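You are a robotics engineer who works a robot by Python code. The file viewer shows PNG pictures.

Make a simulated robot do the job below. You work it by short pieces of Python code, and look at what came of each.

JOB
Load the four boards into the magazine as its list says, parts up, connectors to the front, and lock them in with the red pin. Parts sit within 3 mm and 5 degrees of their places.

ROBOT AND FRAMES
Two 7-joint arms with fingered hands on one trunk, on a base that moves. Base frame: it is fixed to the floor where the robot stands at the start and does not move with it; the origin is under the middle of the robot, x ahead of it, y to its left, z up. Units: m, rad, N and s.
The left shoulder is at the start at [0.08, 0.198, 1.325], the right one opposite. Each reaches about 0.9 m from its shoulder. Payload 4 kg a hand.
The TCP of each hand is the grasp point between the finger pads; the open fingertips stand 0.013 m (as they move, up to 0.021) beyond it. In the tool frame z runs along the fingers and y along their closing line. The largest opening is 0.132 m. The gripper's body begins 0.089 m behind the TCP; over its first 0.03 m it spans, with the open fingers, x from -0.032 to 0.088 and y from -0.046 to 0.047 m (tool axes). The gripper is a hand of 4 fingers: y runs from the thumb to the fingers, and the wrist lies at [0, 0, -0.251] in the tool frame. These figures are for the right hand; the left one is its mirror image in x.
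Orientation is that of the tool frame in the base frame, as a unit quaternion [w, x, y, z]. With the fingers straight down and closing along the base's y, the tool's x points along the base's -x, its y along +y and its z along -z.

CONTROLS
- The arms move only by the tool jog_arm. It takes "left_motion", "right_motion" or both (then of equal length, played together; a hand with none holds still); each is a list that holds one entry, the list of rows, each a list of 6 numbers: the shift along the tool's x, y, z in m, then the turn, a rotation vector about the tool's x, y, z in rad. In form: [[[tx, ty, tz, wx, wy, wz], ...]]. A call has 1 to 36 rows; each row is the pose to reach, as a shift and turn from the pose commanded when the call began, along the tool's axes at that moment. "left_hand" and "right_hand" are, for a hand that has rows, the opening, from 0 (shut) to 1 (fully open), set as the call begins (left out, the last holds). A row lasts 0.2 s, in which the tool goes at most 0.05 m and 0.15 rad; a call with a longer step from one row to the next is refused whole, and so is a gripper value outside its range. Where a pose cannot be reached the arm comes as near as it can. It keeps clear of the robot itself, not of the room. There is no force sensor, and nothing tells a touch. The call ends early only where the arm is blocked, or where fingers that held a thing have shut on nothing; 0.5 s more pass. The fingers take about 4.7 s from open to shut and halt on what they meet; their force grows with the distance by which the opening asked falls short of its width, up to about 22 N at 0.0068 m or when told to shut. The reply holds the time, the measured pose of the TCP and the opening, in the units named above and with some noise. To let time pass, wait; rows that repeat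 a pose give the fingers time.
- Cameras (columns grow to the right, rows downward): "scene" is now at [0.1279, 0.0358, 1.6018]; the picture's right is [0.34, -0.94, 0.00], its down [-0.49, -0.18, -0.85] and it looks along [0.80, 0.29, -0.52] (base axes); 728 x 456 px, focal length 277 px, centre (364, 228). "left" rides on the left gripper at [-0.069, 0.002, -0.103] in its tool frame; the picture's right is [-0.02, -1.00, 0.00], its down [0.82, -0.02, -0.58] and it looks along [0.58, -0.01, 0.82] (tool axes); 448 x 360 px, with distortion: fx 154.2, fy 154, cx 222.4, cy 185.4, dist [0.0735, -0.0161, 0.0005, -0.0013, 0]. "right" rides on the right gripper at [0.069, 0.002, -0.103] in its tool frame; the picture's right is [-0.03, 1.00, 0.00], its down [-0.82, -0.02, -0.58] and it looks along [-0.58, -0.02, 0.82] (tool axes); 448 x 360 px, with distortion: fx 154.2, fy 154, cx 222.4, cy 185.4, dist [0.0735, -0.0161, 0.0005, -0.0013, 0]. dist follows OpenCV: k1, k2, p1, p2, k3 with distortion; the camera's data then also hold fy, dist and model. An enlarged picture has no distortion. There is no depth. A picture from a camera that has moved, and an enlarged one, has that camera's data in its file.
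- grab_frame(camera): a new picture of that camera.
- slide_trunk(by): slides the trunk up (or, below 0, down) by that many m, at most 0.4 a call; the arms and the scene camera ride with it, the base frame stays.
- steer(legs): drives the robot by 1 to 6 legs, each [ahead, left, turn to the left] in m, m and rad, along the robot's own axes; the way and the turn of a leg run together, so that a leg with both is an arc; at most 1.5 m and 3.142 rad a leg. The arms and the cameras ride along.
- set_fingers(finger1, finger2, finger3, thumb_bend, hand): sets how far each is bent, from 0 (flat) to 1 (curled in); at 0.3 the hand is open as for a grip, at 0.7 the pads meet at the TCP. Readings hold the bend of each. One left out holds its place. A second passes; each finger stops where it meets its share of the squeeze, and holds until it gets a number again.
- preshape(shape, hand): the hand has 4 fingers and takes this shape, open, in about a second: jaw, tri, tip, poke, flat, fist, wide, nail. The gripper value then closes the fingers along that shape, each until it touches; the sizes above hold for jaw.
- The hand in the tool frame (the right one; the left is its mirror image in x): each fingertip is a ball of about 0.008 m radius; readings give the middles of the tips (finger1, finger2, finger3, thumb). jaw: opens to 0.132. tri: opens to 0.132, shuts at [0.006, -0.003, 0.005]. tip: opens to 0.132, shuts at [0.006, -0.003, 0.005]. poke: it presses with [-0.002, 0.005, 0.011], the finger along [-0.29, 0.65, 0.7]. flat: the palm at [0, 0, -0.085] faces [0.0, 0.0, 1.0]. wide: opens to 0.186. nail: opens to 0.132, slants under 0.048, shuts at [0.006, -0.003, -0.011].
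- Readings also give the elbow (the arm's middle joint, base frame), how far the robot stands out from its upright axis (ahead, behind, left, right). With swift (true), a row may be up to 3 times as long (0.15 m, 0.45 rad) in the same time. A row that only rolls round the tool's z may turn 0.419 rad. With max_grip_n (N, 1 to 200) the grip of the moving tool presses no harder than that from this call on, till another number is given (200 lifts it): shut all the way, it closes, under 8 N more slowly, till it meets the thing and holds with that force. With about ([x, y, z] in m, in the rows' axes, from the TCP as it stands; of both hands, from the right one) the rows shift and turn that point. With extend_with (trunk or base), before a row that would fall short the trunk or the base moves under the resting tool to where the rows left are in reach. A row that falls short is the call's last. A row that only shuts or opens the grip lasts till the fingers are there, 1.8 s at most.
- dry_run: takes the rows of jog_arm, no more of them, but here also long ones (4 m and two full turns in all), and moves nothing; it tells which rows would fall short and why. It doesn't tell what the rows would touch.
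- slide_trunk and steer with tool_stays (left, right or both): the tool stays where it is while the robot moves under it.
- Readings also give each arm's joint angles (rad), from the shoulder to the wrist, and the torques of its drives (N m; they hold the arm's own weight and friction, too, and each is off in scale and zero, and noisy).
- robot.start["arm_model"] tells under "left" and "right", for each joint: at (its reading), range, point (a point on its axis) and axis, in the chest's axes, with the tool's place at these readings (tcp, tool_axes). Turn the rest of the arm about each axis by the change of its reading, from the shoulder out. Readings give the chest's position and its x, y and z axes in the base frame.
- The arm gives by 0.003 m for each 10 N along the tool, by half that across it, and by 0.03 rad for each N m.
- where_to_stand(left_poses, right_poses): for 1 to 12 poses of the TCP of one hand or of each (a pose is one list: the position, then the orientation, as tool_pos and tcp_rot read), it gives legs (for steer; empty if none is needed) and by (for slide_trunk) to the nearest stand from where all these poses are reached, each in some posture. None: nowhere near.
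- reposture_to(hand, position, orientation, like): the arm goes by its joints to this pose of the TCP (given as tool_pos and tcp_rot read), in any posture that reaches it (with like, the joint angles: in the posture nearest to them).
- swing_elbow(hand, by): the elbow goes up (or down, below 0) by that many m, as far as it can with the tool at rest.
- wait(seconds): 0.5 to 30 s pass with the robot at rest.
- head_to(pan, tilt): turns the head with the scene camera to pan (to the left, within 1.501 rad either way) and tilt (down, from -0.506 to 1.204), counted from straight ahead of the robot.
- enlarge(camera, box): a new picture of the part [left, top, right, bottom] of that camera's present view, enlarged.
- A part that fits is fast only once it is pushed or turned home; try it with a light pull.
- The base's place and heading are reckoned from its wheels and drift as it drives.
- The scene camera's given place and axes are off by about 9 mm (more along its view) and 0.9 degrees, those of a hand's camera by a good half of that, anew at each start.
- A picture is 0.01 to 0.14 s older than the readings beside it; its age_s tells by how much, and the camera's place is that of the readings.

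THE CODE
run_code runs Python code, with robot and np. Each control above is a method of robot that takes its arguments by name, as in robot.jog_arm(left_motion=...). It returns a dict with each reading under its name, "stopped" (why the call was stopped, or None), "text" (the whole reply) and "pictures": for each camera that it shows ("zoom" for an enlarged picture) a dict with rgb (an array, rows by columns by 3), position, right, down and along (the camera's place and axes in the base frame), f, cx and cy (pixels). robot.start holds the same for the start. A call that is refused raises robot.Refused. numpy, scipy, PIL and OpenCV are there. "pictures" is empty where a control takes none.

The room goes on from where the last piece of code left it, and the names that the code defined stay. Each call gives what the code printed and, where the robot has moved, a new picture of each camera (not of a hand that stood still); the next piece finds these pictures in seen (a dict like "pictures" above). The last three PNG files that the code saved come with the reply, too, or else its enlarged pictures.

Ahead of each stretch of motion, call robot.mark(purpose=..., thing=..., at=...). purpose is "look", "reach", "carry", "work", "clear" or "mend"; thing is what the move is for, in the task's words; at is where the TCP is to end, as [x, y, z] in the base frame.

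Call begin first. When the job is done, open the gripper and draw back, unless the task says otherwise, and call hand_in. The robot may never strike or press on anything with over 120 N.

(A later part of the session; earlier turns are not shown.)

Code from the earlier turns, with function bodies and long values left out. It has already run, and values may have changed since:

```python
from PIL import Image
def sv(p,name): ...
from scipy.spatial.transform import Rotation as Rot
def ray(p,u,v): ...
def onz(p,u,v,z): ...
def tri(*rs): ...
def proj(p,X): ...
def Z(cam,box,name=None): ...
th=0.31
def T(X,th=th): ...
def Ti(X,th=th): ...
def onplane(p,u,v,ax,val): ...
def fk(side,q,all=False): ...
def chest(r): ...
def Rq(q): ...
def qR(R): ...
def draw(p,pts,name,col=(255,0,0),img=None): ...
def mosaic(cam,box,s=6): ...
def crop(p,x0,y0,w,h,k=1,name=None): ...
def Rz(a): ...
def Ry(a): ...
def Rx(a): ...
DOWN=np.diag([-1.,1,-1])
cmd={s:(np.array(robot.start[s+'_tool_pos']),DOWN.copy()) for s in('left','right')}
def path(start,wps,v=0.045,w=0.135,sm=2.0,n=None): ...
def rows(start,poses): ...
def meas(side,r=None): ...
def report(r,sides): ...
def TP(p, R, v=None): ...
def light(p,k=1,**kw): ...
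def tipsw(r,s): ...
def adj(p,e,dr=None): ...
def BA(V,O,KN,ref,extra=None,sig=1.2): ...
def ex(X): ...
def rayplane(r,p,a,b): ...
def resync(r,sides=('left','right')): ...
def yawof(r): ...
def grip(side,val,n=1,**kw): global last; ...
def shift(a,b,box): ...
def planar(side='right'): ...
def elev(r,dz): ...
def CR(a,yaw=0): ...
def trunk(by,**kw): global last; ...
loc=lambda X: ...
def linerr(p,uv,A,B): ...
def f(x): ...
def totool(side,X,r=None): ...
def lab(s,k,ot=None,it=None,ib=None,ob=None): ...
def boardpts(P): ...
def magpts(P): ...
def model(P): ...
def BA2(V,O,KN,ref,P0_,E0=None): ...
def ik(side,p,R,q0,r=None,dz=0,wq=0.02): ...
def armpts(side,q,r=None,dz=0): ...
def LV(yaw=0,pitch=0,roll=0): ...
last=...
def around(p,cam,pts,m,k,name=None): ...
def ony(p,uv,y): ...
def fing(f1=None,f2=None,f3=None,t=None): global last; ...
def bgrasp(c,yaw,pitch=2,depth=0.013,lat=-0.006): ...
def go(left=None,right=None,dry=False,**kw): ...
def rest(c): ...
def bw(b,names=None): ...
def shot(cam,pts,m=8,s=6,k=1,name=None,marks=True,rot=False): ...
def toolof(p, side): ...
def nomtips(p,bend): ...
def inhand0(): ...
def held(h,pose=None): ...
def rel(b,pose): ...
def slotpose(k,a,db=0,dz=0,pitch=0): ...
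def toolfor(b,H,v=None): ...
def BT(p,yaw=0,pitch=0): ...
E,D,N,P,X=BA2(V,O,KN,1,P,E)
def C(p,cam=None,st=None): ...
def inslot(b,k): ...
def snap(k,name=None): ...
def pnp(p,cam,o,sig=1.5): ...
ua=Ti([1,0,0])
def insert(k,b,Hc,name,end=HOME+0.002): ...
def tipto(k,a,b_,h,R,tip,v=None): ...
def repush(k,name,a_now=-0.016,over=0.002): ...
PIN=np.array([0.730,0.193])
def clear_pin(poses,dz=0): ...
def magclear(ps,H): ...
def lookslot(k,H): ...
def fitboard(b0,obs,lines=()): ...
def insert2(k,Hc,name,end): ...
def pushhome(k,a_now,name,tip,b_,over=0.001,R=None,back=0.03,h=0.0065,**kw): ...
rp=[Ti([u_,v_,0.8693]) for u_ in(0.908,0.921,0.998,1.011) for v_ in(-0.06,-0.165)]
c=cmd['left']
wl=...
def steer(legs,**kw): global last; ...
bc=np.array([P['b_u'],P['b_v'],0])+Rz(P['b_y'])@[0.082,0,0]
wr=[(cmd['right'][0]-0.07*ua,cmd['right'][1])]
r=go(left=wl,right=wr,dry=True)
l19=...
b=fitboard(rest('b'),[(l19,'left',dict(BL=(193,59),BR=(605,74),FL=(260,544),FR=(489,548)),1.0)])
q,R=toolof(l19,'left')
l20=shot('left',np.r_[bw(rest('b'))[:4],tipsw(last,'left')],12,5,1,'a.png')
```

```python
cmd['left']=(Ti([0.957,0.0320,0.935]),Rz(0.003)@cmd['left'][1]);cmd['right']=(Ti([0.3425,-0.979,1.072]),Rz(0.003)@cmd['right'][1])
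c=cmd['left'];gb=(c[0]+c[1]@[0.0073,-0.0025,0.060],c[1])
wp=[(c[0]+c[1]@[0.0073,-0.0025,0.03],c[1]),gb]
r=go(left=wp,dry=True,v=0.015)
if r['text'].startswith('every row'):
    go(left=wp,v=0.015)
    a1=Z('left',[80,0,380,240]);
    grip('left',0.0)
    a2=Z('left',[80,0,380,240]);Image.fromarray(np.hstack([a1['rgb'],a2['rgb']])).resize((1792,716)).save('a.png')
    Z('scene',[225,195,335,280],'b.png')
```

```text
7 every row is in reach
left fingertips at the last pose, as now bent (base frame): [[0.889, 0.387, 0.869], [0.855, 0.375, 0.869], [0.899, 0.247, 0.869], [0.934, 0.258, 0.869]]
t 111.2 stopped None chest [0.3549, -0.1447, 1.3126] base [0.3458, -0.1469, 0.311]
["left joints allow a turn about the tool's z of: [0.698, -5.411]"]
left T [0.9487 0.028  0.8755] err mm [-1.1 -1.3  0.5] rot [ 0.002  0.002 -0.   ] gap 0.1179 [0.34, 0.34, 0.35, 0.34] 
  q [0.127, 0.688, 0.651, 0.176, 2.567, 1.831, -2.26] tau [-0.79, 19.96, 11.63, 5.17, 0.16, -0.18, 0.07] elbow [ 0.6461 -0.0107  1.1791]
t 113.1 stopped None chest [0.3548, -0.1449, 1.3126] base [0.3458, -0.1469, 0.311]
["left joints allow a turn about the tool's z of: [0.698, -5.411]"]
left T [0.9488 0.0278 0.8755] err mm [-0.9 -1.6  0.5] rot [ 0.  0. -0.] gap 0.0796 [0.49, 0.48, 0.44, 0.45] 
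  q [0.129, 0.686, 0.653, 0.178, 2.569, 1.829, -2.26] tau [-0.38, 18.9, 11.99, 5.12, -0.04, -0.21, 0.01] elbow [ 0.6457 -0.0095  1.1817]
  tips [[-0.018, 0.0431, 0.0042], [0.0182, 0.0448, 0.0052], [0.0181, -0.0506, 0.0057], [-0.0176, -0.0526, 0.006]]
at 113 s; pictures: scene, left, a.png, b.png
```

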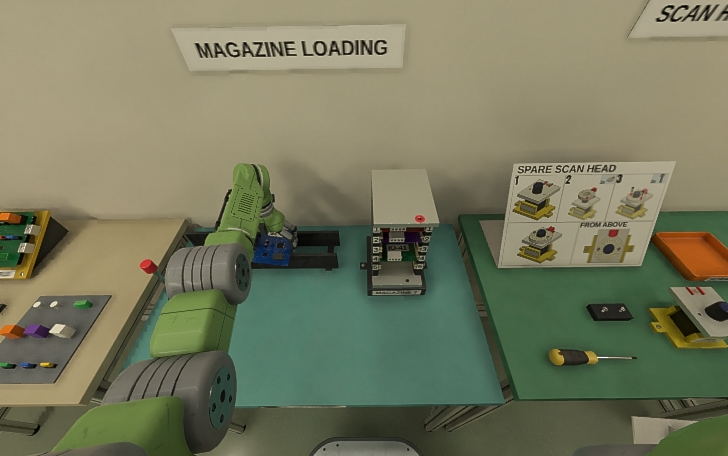

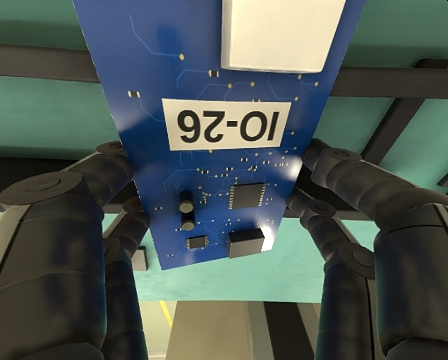

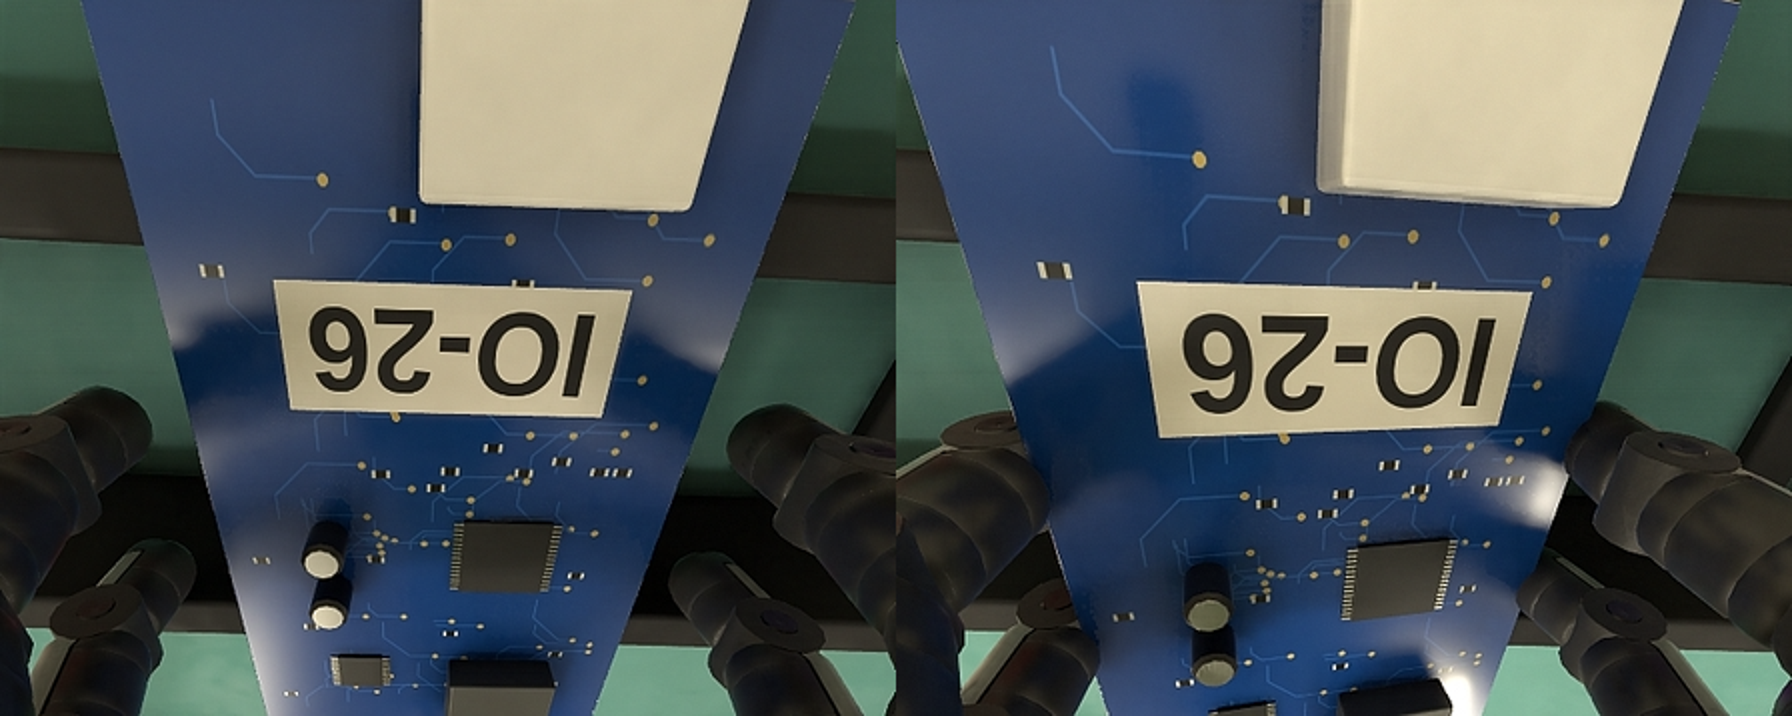

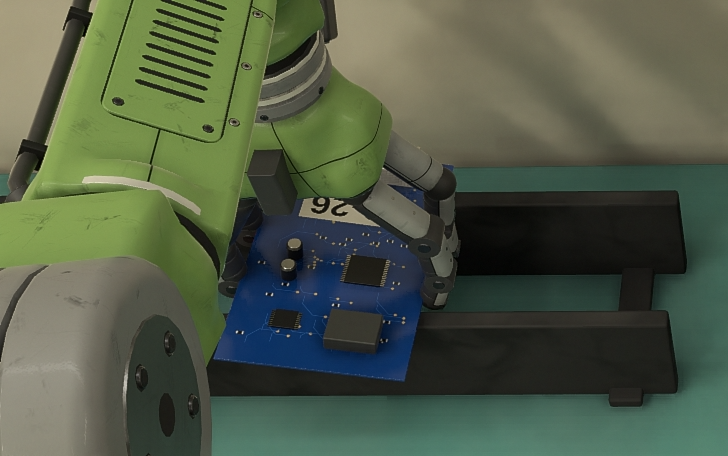

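```python
l21=mosaic('left',[60,0,390,285],3);sv(l21,'a.png');print(l21['rgb'].shape)
m21=Z('scene',[250,215,315,275],'b.png')
```

```text
(991, 1159, 3)
at 113 s; pictures: a.png, b.png
```

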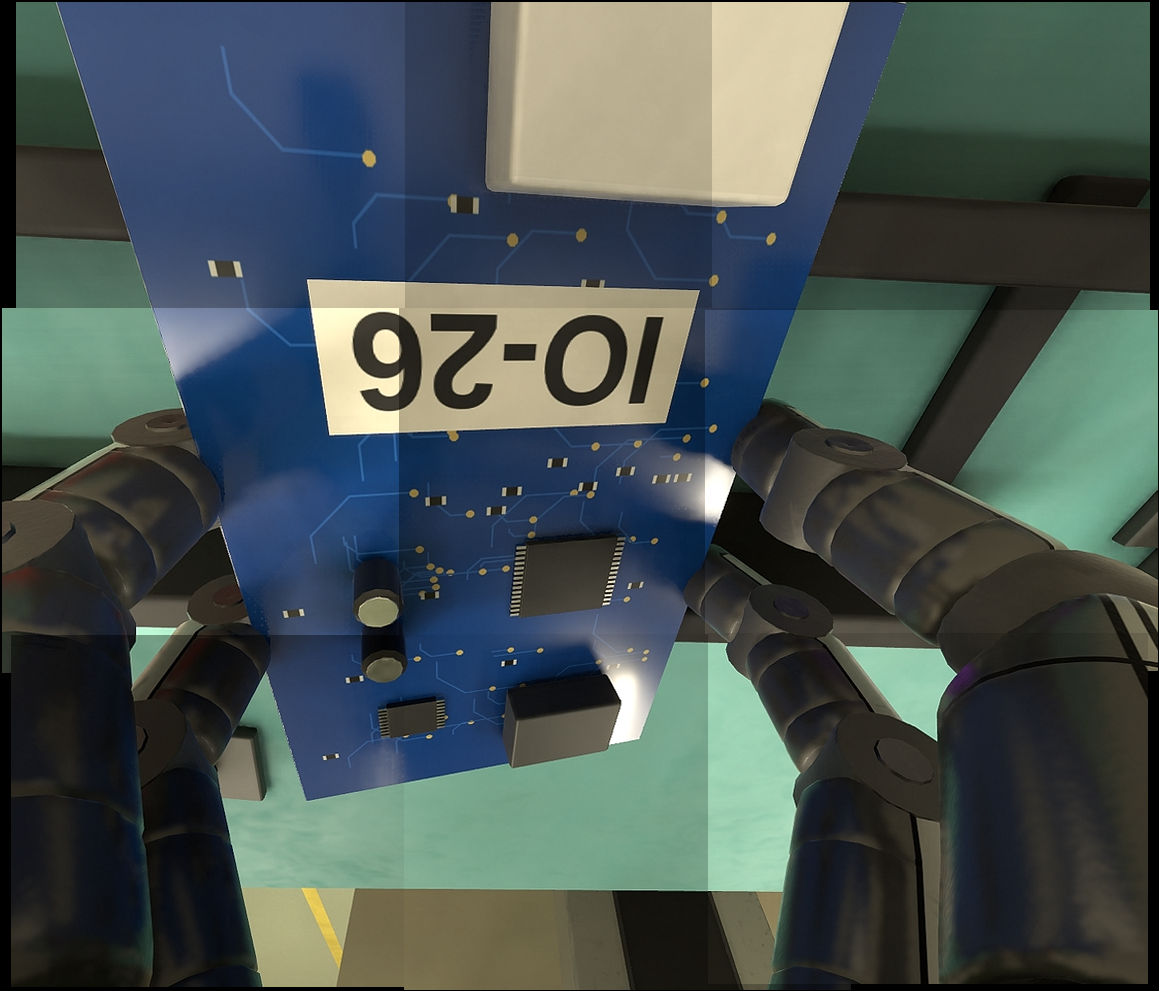

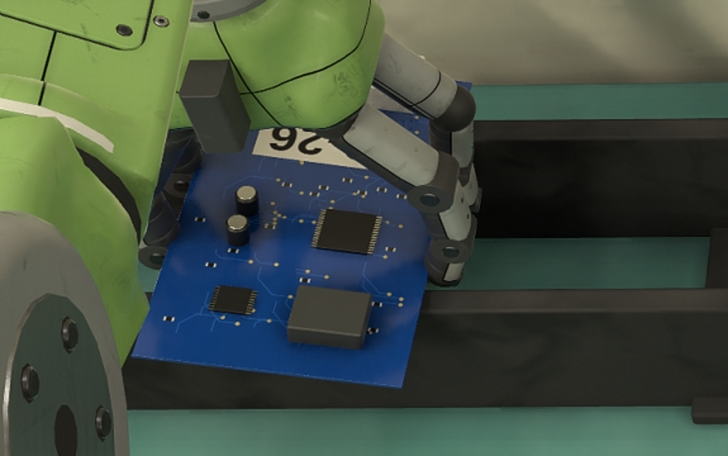

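```python
b=fitboard(b,[(l21,'left',dict(FL=(306,800),FR=(639,739)),1.0)],[('FL','BL',(56,2)),('FL','BL',(170,360)),('FR','BR',(907,2)),('FR','BR',(775,365))])
q,R=toolof(l21,'left');Hb=rel(b,(q,R))
print([((x-q)@R) for x in bw(b)[:4]],'centre',Hb[0]+Hb[1]@[0.08,0,0],[T(x) for x in bw(b)[:4]],T(q))
```

```text
res [ 0.1 -0.  -0.  -0.  -0.4  0.5  0.   0.   0.   0.   0. ]
board T [0.8684 0.0286 0.8838] ypr deg [ 0.02  1.3  12.06]
[array([ 0.0789,  0.052 , -0.0204]), array([ 0.0812, -0.0458,  0.0007]), array([-0.0811,  0.0491, -0.0164]), array([-0.0788, -0.0486,  0.0047])] centre [ 0.0001  0.0017 -0.0078] [array([0.8686, 0.0775, 0.8942]), array([ 0.8682, -0.0203,  0.8733]), array([1.0286, 0.0776, 0.8906]), array([ 1.0282, -0.0202,  0.8697])] [0.9485 0.027  0.8741]
at 113 s; pictures: none, as the robot has not moved
```

```python
def Bc(v_,z,yaw,roll=0,u_=0.9505):
    R=Rz(th+np.radians(yaw))@Rx(np.radians(roll));return Ti([u_,v_,z])-R@[0.08,0,0],R
c=cmd['left']
wp=[(c[0]+[0,0,0.026],c[1],0.012),toolfor(Bc(0.0,0.914,60,8),Hb),toolfor(Bc(-0.035,0.916,120,4),Hb),toolfor(Bc(-0.07,0.916,180,0),Hb),toolfor(Bc(-0.07,0.905,180,0),Hb,0.008)]
r=go(left=wp,dry=True,w=0.142)
if r['text'].startswith('every row'):
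    robot.mark(purpose='carry',thing='blue board IO-26, turned so its connector is in front',at=[float(x) for x in toolfor(Bc(-0.07,0.872,180),Hb)[0]])
    go(left=wp,w=0.142);print(last['left_fingertips'])
    l22=mosaic('left',[60,0,390,285],3);sv(l22,'a.png');m22=Z('scene',[265,205,365,285],'b.png')
```

```text
28 left hand would fall short: row 27, 28 (row 27: joint 4, 7 at its end (1 is at the shoulder); short by 0.001 m and 2.234 rad; another posture of the arm reaches the last pose; with extend_with the robot looks for a place from which the rows are in reach)
left fingertips at the last pose, as now bent (base frame): [[0.921, 0.18, 0.884], [0.955, 0.191, 0.883], [0.925, 0.279, 0.902], [0.89, 0.268, 0.903]]
at 113 s; pictures: scene
```

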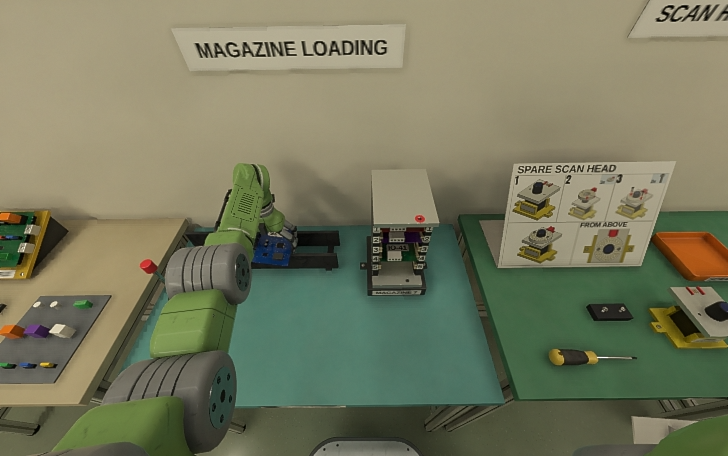

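```python
def rows(start,poses):
    p0,R0_=start;out=[];prev=np.zeros(3)
    for p,R in poses:
        w=Rot.from_matrix(R0_.T@R).as_rotvec();n=np.linalg.norm(w)
        if n>1e-6:
            alt=w*(1-2*np.pi/n)
            if np.linalg.norm(alt-prev)<np.linalg.norm(w-prev): w=alt
        prev=w;out.append([float(x) for x in np.r_[R0_.T@(p-p0),w]])
    return out
r=go(left=wp,dry=True,w=0.142)
if r['text'].startswith('every row'):
    robot.mark(purpose='carry',thing='blue board IO-26, turned so its connector is in front',at=[float(x) for x in toolfor(Bc(-0.07,0.872,180),Hb)[0]])
    go(left=wp,w=0.142);print(last['left_fingertips'])
    l22=mosaic('left',[60,0,390,285],3);sv(l22,'a.png');m22=Z('scene',[265,205,365,285],'b.png')
```

```text
28 every row is in reach
left fingertips at the last pose, as now bent (base frame): [[0.921, 0.18, 0.884], [0.955, 0.191, 0.883], [0.925, 0.279, 0.902], [0.89, 0.268, 0.903]]
t 119.2 stopped None chest [0.3563, -0.1458, 1.31] base [0.3458, -0.1469, 0.311]
["left joints allow a turn about the tool's z of: [4.014, -2.094]"]
left T [ 0.9493 -0.0672  0.8964] err mm [-0.9 -0.5 -1.3] rot [ 0.001 -0.002 -0.002] gap 0.0792 [0.49, 0.49, 0.44, 0.46] 
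  q [-0.127, 0.745, 0.34, 0.611, 2.173, 2.168, 0.925] tau [-0.73, 20.84, 12.01, 4.97, -0.21, -0.32, 0.04] elbow [ 0.65   -0.0804  1.1434]
[[-0.018, 0.0431, 0.0042], [0.0182, 0.0448, 0.0052], [0.0178, -0.0498, 0.0057], [-0.0176, -0.0526, 0.006]]
at 119 s; pictures: scene, left, a.png, b.png
```

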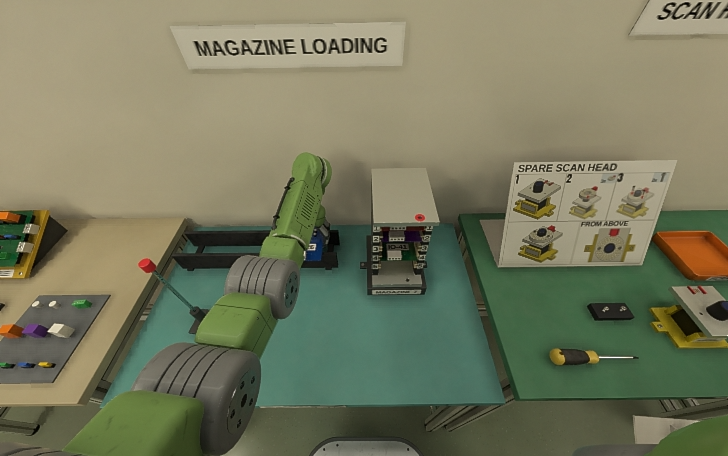

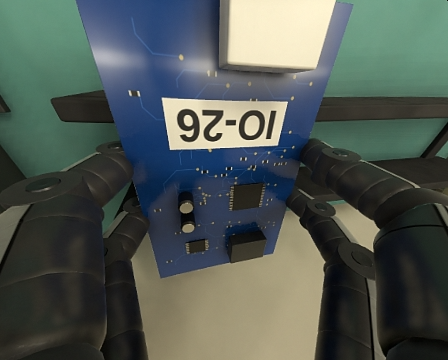

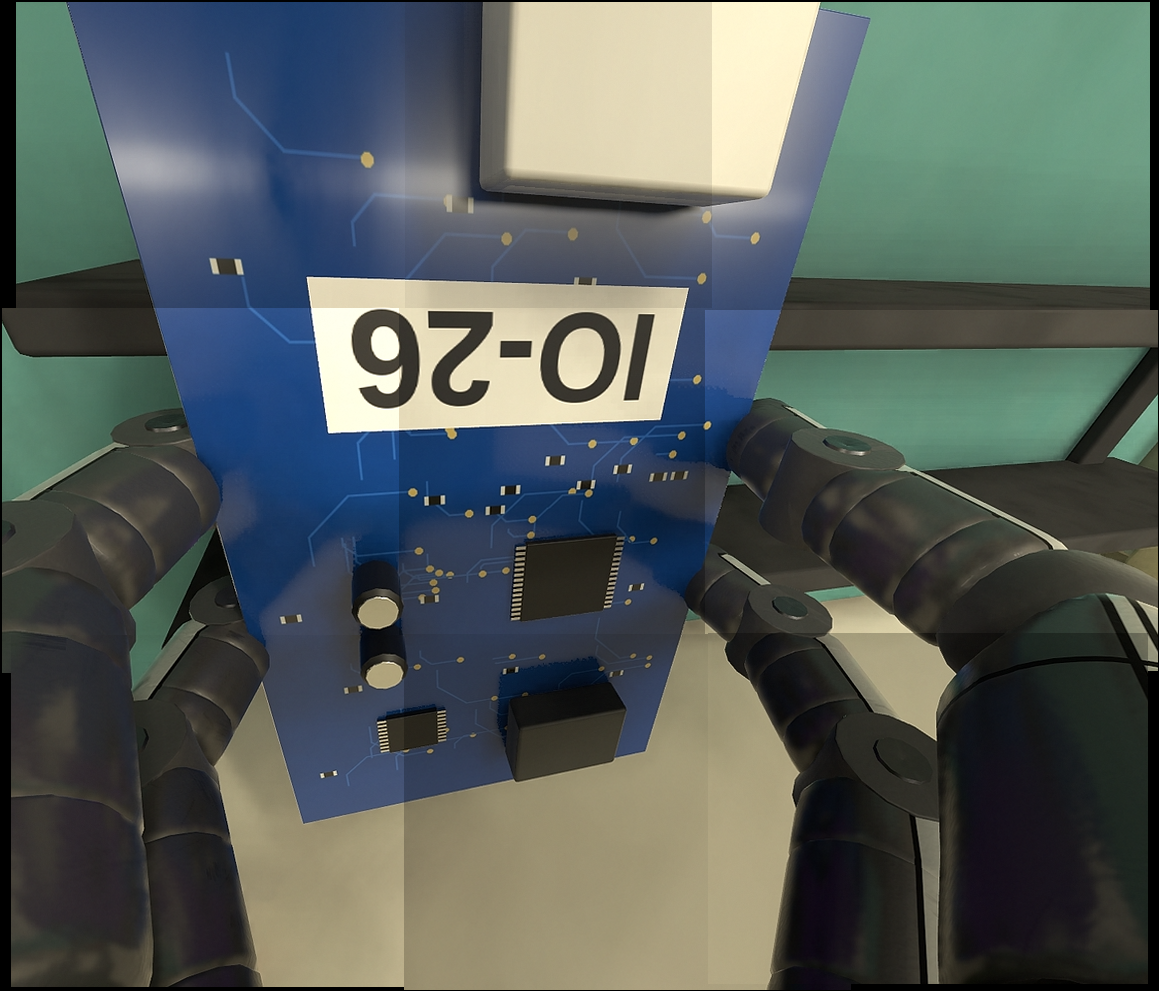

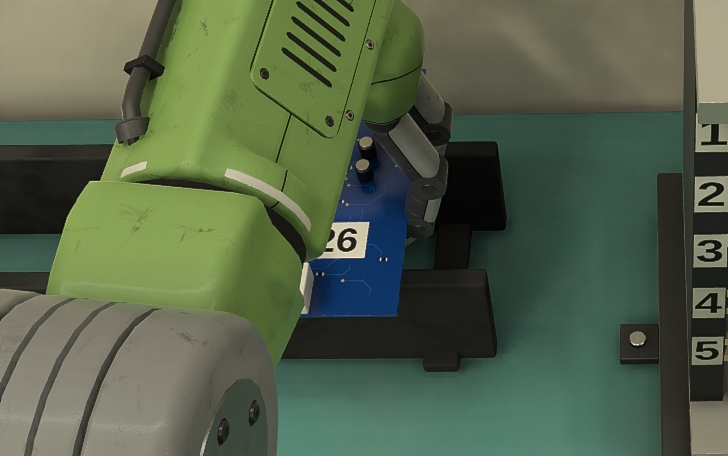

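```python
b=fitboard(held(Hb),[(l22,'left',dict(FL=(303,824),FR=(646,751),BR=(871,17)),1.0)],[('FL','BL',(67,2)),('FL','BL',(172,365)),('FR','BR',(765,365))])
q,R=toolof(l22,'left');Hb=rel(b,(q,R));print(T(q),T(cmd['left'][0]),[T(x) for x in bw(b)[:4]])
rail=T(onz(C(l22,'left'),800,349,0.869));print('front rail rear edge',rail)
uc=rail[0]+0.0335
wp=[toolfor(Bc(-0.07,0.893,180,0,uc),Hb,0.008),toolfor(Bc(-0.07,0.8722,180,0,uc),Hb,0.007)]
print([T(wp[-1][0]+wp[-1][1]@np.array(t)) for t in last['left_fingertips']])
r=go(left=wp,dry=True,w=0.05)
if r['text'].startswith('every row') and abs(rail[0]-0.92)<0.006:
    go(left=wp,w=0.05)
    robot.mark(purpose='clear',thing='blue board IO-26',at=[float(x) for x in wp[-1][0]+[0,0,0.08]])
    grip('left',0.9)
    Z('left',[60,0,390,285],'a.png');Z('scene',[265,205,365,285],'b.png')
```

```text
res [ 0.1  0.  -0.   0.1  0.1 -0.  -0.2  0.2  0.3  0.   0.   0. ]
board T [ 1.0287 -0.0708  0.9085] ypr deg [179.87   3.57   1.1 ]
[ 0.949  -0.0673  0.8956] [ 0.9502 -0.0667  0.8977] [array([ 1.0285, -0.1208,  0.9094]), array([ 1.0288, -0.0209,  0.9075]), array([ 0.8688, -0.1205,  0.8995]), array([ 0.8692, -0.0205,  0.8976])]
front rail rear edge [0.9196 0.017  0.869 ]
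[array([ 0.9347, -0.1079,  0.8517]), array([ 0.9707, -0.1084,  0.8473]), array([ 0.9697, -0.0163,  0.869 ]), array([ 0.9344, -0.0144,  0.8723])]
7 every row is in reach
left fingertips at the last pose, as now bent (base frame): [[0.922, 0.181, 0.851], [0.956, 0.192, 0.847], [0.928, 0.279, 0.868], [0.893, 0.269, 0.871]]
t 121.3 stopped None chest [0.3565, -0.1458, 1.31] base [0.3458, -0.1469, 0.311]
["left joints allow a turn about the tool's z of: [4.189, -1.92]"]
left T [ 0.9516 -0.0675  0.8624] err mm [-1.2 -1.  -1.9] rot [ 0.    -0.002 -0.004] gap 0.0792 [0.49, 0.49, 0.44, 0.46] 
  q [-0.133, 0.97, 0.08, 0.459, 2.269, 1.981, 1.061] tau [-0.66, 21.31, 12.19, 5.26, -0.33, -0.09, 0.0] elbow [ 0.6677 -0.0861  1.1627]
t 122.9 stopped None chest [0.3563, -0.1458, 1.31] base [0.3458, -0.1469, 0.311]
["left joints allow a turn about the tool's z of: [4.189, -1.92]"]
left T [ 0.9516 -0.0675  0.8628] err mm [-1.2 -1.  -1.5] rot [ 0.    -0.002 -0.004] gap 0.119 [0.34, 0.34, 0.34, 0.34] 
  q [-0.133, 0.97, 0.08, 0.457, 2.269, 1.981, 1.061] tau [-0.75, 20.9, 11.61, 4.87, -0.29, -0.14, 0.02] elbow [ 0.6721 -0.0841  1.1658]
  tips [[-0.0182, 0.0683, 0.0047], [0.0184, 0.0667, 0.0048], [0.0174, -0.0668, 0.0043], [-0.018, -0.068, 0.004]]
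at 123 s; pictures: scene, left, a.png, b.png
```

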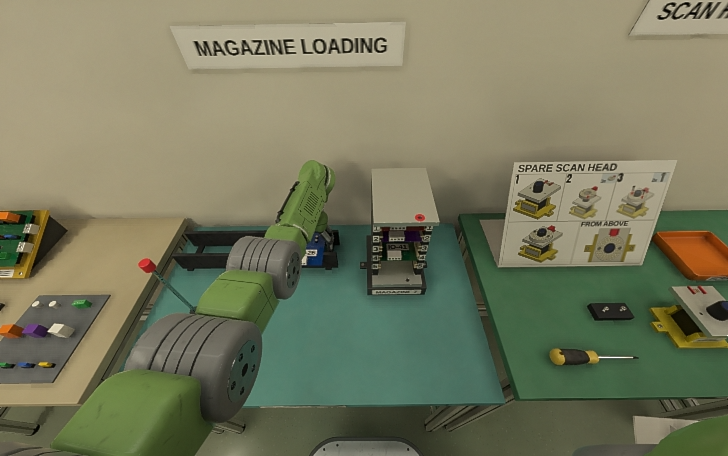

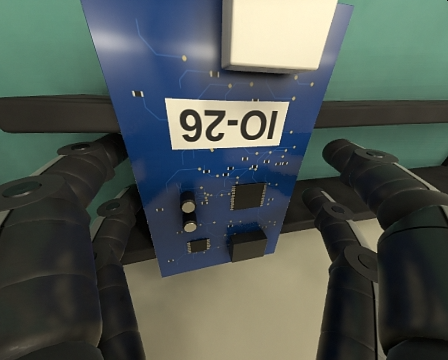

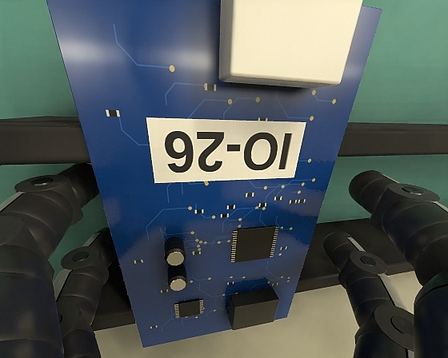

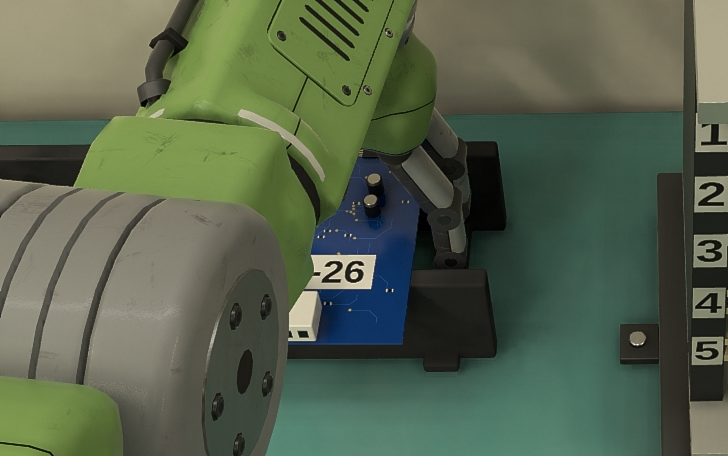

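```python
c=cmd['left']
wp=[(c[0]-c[1]@[0,0,0.045],c[1],0.015),(Ti([0.87,-0.11,0.98]),Rz(th)@Ry(np.radians(-18))@Rz(np.radians(-20))@Rz(-th)@c[1])]
r=go(left=wp,dry=True)
if r['text'].startswith('every row'):
    robot.mark(purpose='clear',thing='blue board IO-26',at=[float(x) for x in Ti([0.76,-0.14,0.98])])
    go(left=wp)
    steer([[-0.11,-0.03,0]])
    P.update(n_u=0.873,n_v=-0.07,n_y=0.0)
    m23=shot('scene',np.r_[bw(rest('n'))[:4],[X['roofFR'],X['flFR'],X['flFL'],X['roofFL']]],10,6,1.5,'a.png')
    Z('right',[160,110,290,215],'b.png')
```

```text
9 every row is in reach
left fingertips at the last pose, as now bent (base frame): [[0.848, 0.097, 0.949], [0.883, 0.097, 0.957], [0.876, 0.224, 1.0], [0.841, 0.226, 0.993]]
t 125.9 stopped None chest [0.3542, -0.1459, 1.3103] base [0.3458, -0.1469, 0.311]
["left joints allow a turn about the tool's z of: [3.84, -2.793]"]
left T [ 0.8687 -0.1095  0.9799] err mm [-1.3  0.5 -0.1] rot [-0.002  0.002  0.002] gap 0.1189 [0.34, 0.34, 0.34, 0.34] 
  q [-0.288, 0.007, 0.991, 1.127, 1.892, 2.4, 0.51] tau [-0.75, 12.87, 11.73, 4.96, -0.32, -0.5, -0.01] elbow [ 0.5266 -0.0911  1.08  ]
t 127.7 stopped None chest [0.256, -0.2092, 1.3094] base [0.256, -0.2058, 0.314]
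left T [ 0.7572 -0.1407  0.9794] err mm [-8.9 -3.7 -0.6] rot [-0.003 -0.002 -0.004] gap 0.1189 [0.34, 0.34, 0.34, 0.34] 
  q [-0.288, 0.007, 0.991, 1.129, 1.894, 2.398, 0.51] tau [-0.51, 13.57, 11.28, 4.74, -0.23, -0.57, -0.01] elbow [ 0.4157 -0.1232  1.0831]
right T [ 0.2242 -1.0136  1.0727] err mm [-17.   -6.1   0.7] rot [0.002 0.002 0.001] gap 0.0019 [0.71, 0.71, 0.71, 0.69] 
  q [1.667, 0.565, 1.25, 0.148, 2.145, 2.583, -2.693] tau [-0.3, 15.77, 14.74, 6.91, 0.14, 0.3, 0.03] elbow [ 0.2413 -0.7134  1.2426]
at 128 s; pictures: scene, right, left, a.png, b.png
```

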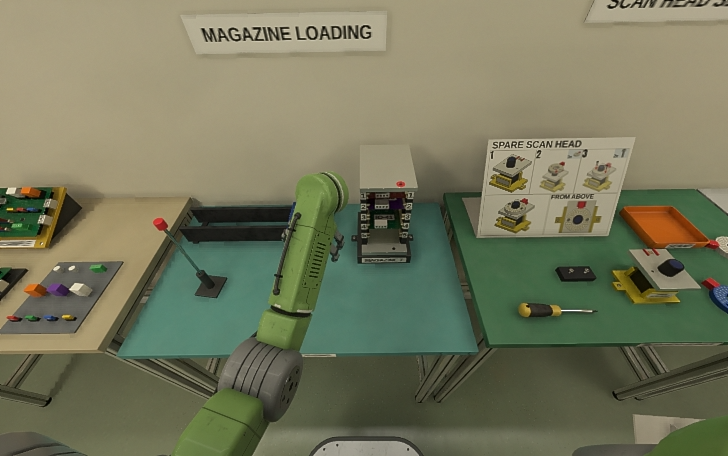

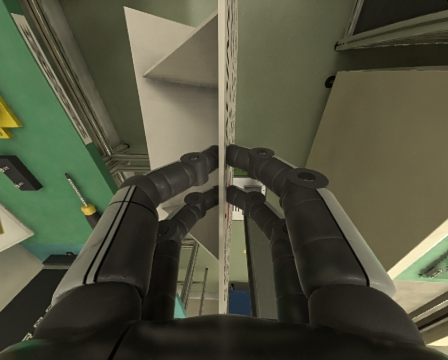

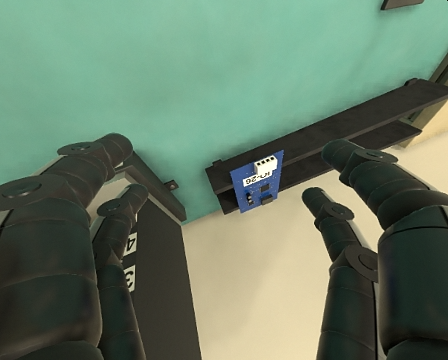

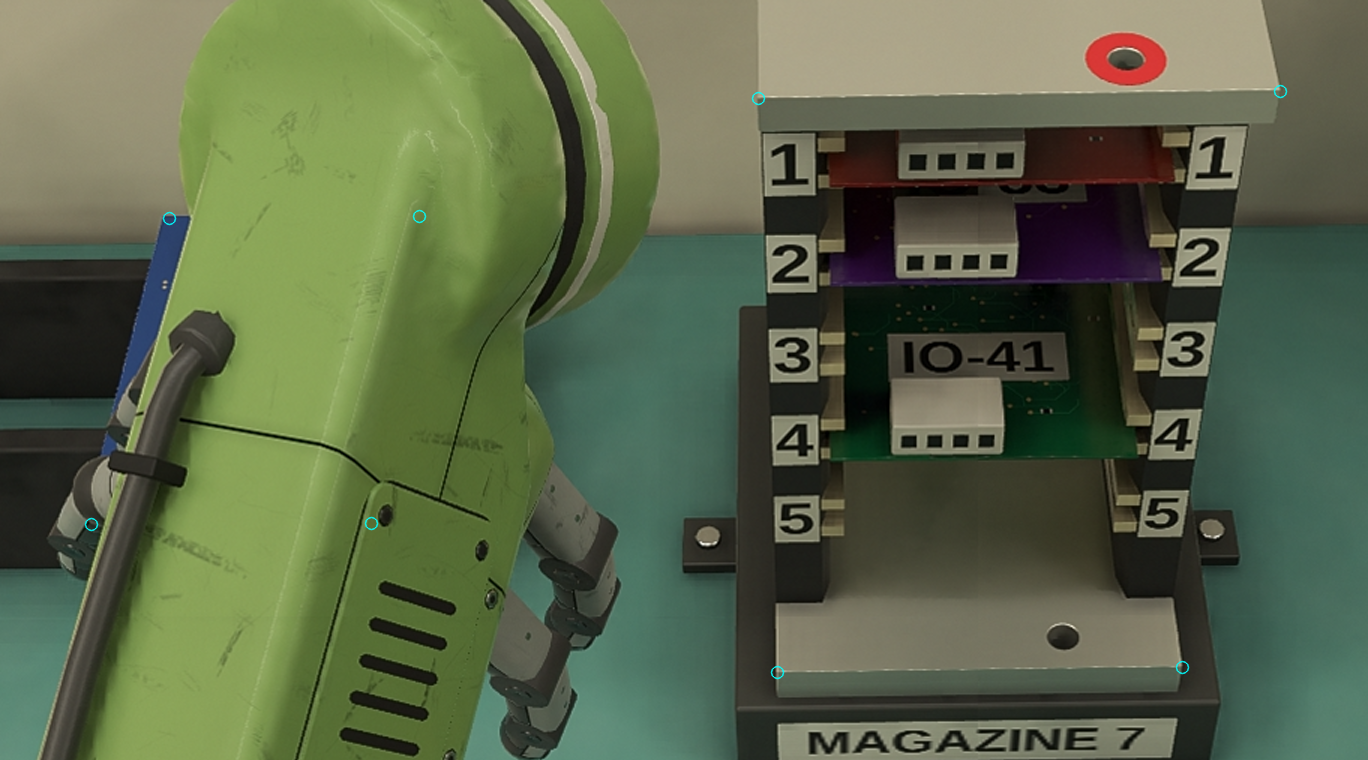

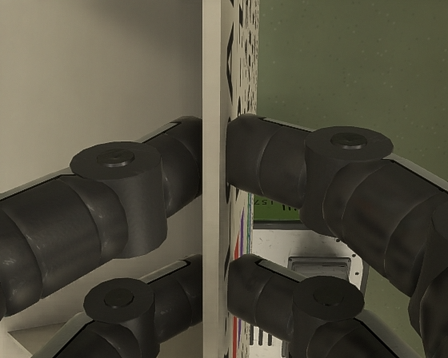

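```python
resync(last);cmd['right']=(cmd['right'][0]+Ti([0.003,0.001,-0.001]),Rz(th)@CR(-3))
P.update(n_u=0.874,n_v=-0.068,n_y=0.0)
gp,gR=bgrasp('n',14);gp=gp+[0,0,0.0015];pre_=gp-gR@[0,0,0.03]
hov=TP(pre_-gR@[0,0,0.04]+[0,0,0.045],gR)
qa=np.array(last['left_joint angles']);qb,e=ik('left',*hov,[-0.25,-0.45,1.1,0.55,0.8,0.7,-1.05]);print(qb,e,T(hov[0]))
for s in np.linspace(0,1,9):
    p,R,pts,_=armpts('left',qa+(qb-qa)*s)
    hp=np.array([p+R@np.array(x) for x in [(.03,.075,0.01),(-.03,.075,0.01),(.03,-.075,0.01),(-.03,-.075,0.01),(-.1,0,-.12)]])
    print(p,'pin',min(np.linalg.norm(h[:2]-PIN) for h in hp).round(3),'zmin',hp[:,2].min().round(3),'umax',hp[:,0].max().round(3),'vmin',hp[:,1].min().round(3))
```

```text
[-0.2371 -0.5584  1.2407  0.5575  0.9043  0.6381 -1.1387] 0.00013253841937119646 [ 0.8143 -0.0921  0.9192]
[ 0.7548 -0.141   0.9817] pin 0.254 zmin 0.942 umax 0.803 vmin -0.217
[ 0.7629 -0.0759  0.9739] pin 0.202 zmin 0.921 umax 0.824 vmin -0.138
[ 0.7697 -0.0245  0.9803] pin 0.183 zmin 0.911 umax 0.841 vmin -0.06
[0.7784 0.0082 0.9945] pin 0.151 zmin 0.924 umax 0.855 vmin -0.026
[0.7903 0.0199 1.0082] pin 0.119 zmin 0.955 umax 0.862 vmin -0.043
[0.8043 0.0112 1.0131] pin 0.125 zmin 0.973 umax 0.87 vmin -0.083
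[ 0.8168 -0.0144  1.002 ] pin 0.147 zmin 0.935 umax 0.874 vmin -0.135
[ 0.8222 -0.0512  0.9709] pin 0.199 zmin 0.891 umax 0.86 vmin -0.185
[ 0.8143 -0.0921  0.9192] pin 0.268 zmin 0.844 umax 0.834 vmin -0.218
at 128 s; pictures: none, as the robot has not moved
```

```python
robot.mark(purpose='reach',thing='blue board IO-26',at=[float(x) for x in Ti(gp)])
fing(.645,.56,.645,.645)
r=robot.reposture_to(hand='left',position=[float(x) for x in hov[0]],orientation=qR(hov[1]),like=[float(x) for x in qb]);last=r;cmd['left']=hov;report(r,['left'])
pts=bw(rest('n'))
l24=shot('left',pts,12,6,1,'a.png');m24=shot('scene',pts,10,6,2,'b.png')
```

```text
t 129.0 stopped None chest [0.2593, -0.2078, 1.31] base [0.2563, -0.2056, 0.315]
left T [ 0.7604 -0.1395  0.9804] err mm [3.2 1.2 1. ] rot [0.    0.002 0.002] gap 0.0232 [0.63, 0.56, 0.63, 0.63] 
  q [-0.288, 0.005, 0.991, 1.129, 1.892, 2.398, 0.508] tau [-0.57, 13.59, 11.17, 4.77, -0.28, -0.56, 0.04] elbow [ 0.4157 -0.1232  1.0831]
  tips [[-0.0177, 0.0199, 0.0055], [0.0185, 0.0321, 0.0048], [0.0185, -0.0198, 0.0052], [-0.0181, -0.0182, 0.0056]]
t 131.6 stopped None chest [0.2589, -0.2076, 1.31] base [0.2563, -0.2056, 0.315]
left T [ 0.8141 -0.0919  0.9185] err mm [-0.2  0.2 -0.7] rot [ 0.009  0.003 -0.   ] gap 0.0213 [0.64, 0.56, 0.64, 0.63] 
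  q [-0.241, -0.513, 1.009, 0.843, 1.072, 0.595, -1.314] tau [-0.57, 7.21, 10.24, 5.77, -0.47, 0.07, 0.09] elbow [ 0.284  -0.0835  1.0335]
at 132 s; pictures: scene, left, a.png, b.png
```

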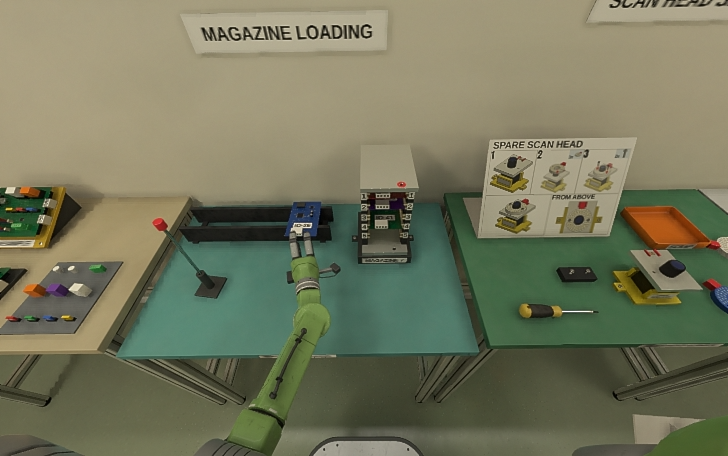

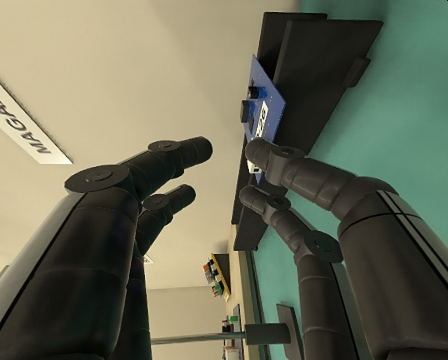

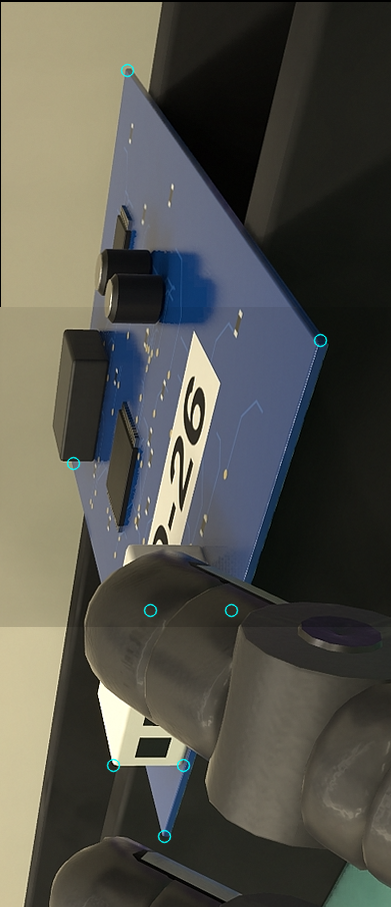

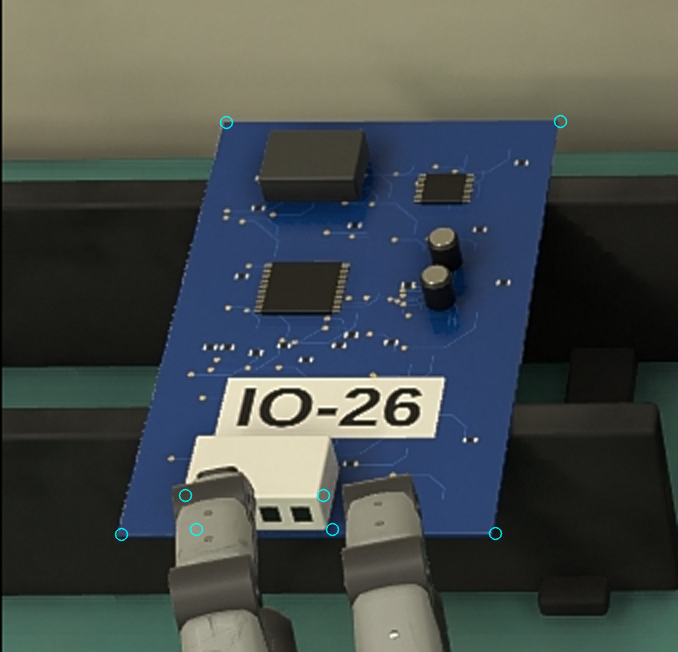

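```python
wp=[TP(pre_-gR@[0,0,0.012],gR,0.025),TP(gp+[0.0005,0,-0.0005],gR,0.013)]
go(left=wp)
a1=Z('left',[175,85,275,225])
if abs(meas('left')[0][2]-0.8705)<0.0025:
    fing(.735,.65,.715,.715)
a2=Z('left',[165,40,285,240]);Image.fromarray(np.hstack([a1['rgb'],a2['rgb']])).resize((1344,537)).save('a.png')
```

```text
t 134.1 stopped None chest [0.2594, -0.2074, 1.31] base [0.2563, -0.2056, 0.315]
["left joints allow a turn about the tool's z of: [2.269, -4.189]"]
left T [ 0.8829 -0.0754  0.8698] err mm [ 0.2 -0.2 -1.5] rot [ 0.003  0.005 -0.   ] gap 0.0213 [0.64, 0.56, 0.64, 0.63] 
  q [-0.159, -0.073, 0.634, 0.66, 0.792, 0.579, -1.011] tau [-0.86, 10.78, 10.56, 5.23, -0.35, 0.42, 0.02] elbow [ 0.3666 -0.092   1.0191]
t 135.4 stopped None chest [0.259, -0.2076, 1.31] base [0.2563, -0.2056, 0.315]
left T [ 0.8826 -0.0749  0.8707] err mm [-0.   0.3 -0.6] rot [ 0.004  0.002 -0.001] gap 0.0 [0.72, 0.63, 0.7, 0.7] 
  q [-0.159, -0.073, 0.632, 0.66, 0.791, 0.581, -1.011] tau [-0.74, 10.43, 9.03, 4.39, -0.28, 0.12, 0.13] elbow [ 0.3666 -0.092   1.0191]
  tips [[-0.018, 0.0048, 0.003], [0.0183, 0.0192, 0.006], [0.0174, -0.0082, 0.0038], [-0.018, -0.0065, 0.0051]]
at 135 s; pictures: scene, left, a.png
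```

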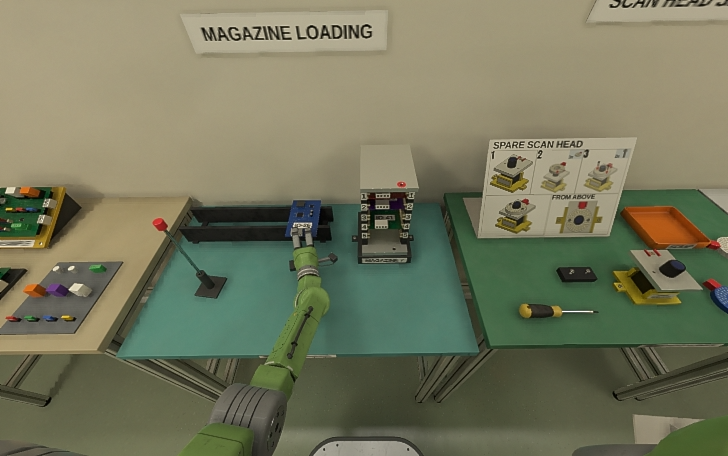

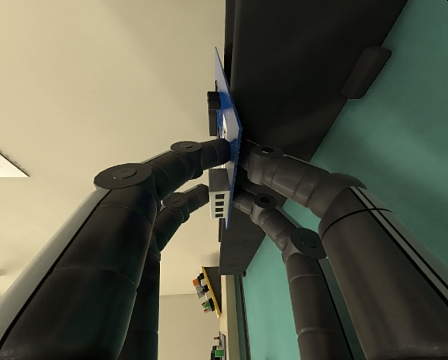

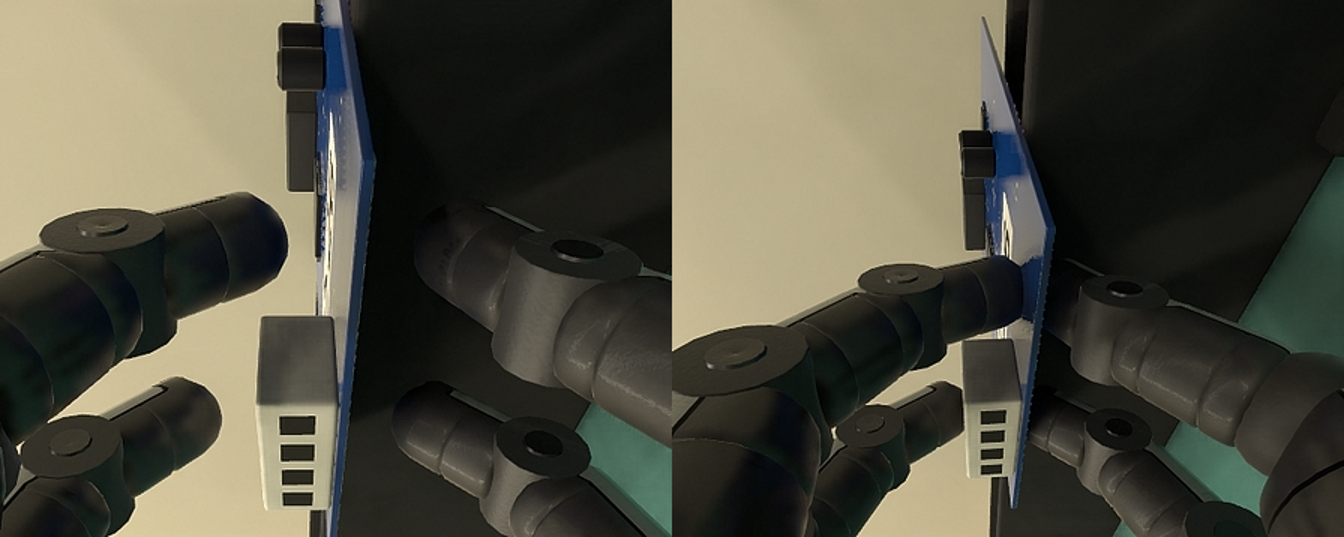

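```python
h=rel(rest('n'),cmd['left']);Hg=(h[0]+[0,-0.001,0],Rx(np.radians(2.5))@h[1])
wp=[TP(gp+[-0.01,0,0.045],gR),toolfor(BT([0.79,-0.11,0.93]),Hg),toolfor(BT([0.665,-0.185,0.925]),Hg),toolfor(slotpose(5,-0.188,0.03,0.004),Hg),toolfor(slotpose(5,-0.175),Hg,0.02)]
mc=magclear(path(cmd['left'],wp,0.04,0.08,2.5),Hg);print(mc)
r=go(left=wp,dry=True,v=0.04,w=0.08,sm=2.5)
if r['text'].startswith('every row') and min(mc)>=14:
    robot.mark(purpose='carry',thing='blue board IO-26 to slot 5',at=[float(x) for x in toolfor(slotpose(5,-0.036),Hg)[0]])
    go(left=wp,v=0.04,w=0.08,sm=2.5);print(last['left_fingertips'])
    l25,m25=lookslot(5,Hg)
```

```text
[144, 142, 133, 118, 99, 81, 62, 42, 23, 25, 26, 25, 21, 17, 15]
15 every row is in reach
left fingertips at the last pose, as now bent (base frame): [[0.767, -0.133, 0.909], [0.75, -0.101, 0.923], [0.75, -0.102, 0.896], [0.769, -0.132, 0.897]]
t 138.8 stopped None chest [0.258, -0.2087, 1.3088] base [0.2563, -0.2056, 0.315]
["left joints allow a turn about the tool's z of: [1.396, -4.887]"]
left T [ 0.6833 -0.3439  0.9046] err mm [0.5 0.3 0.5] rot [-0.001  0.003  0.003] gap 0.0 [0.71, 0.63, 0.7, 0.7] 
  q [-1.08, -0.209, 0.885, 0.565, 1.007, 1.613, -1.709] tau [-0.91, 9.61, 10.77, 5.21, -1.32, -0.31, 0.01] elbow [ 0.3081 -0.1629  1.0366]
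[[-0.0184, 0.0058, 0.0025], [0.0183, 0.0192, 0.006], [0.0176, -0.0081, 0.0062], [-0.0183, -0.0068, 0.0065]]
at 139 s; pictures: scene, left, a.png, b.png
```

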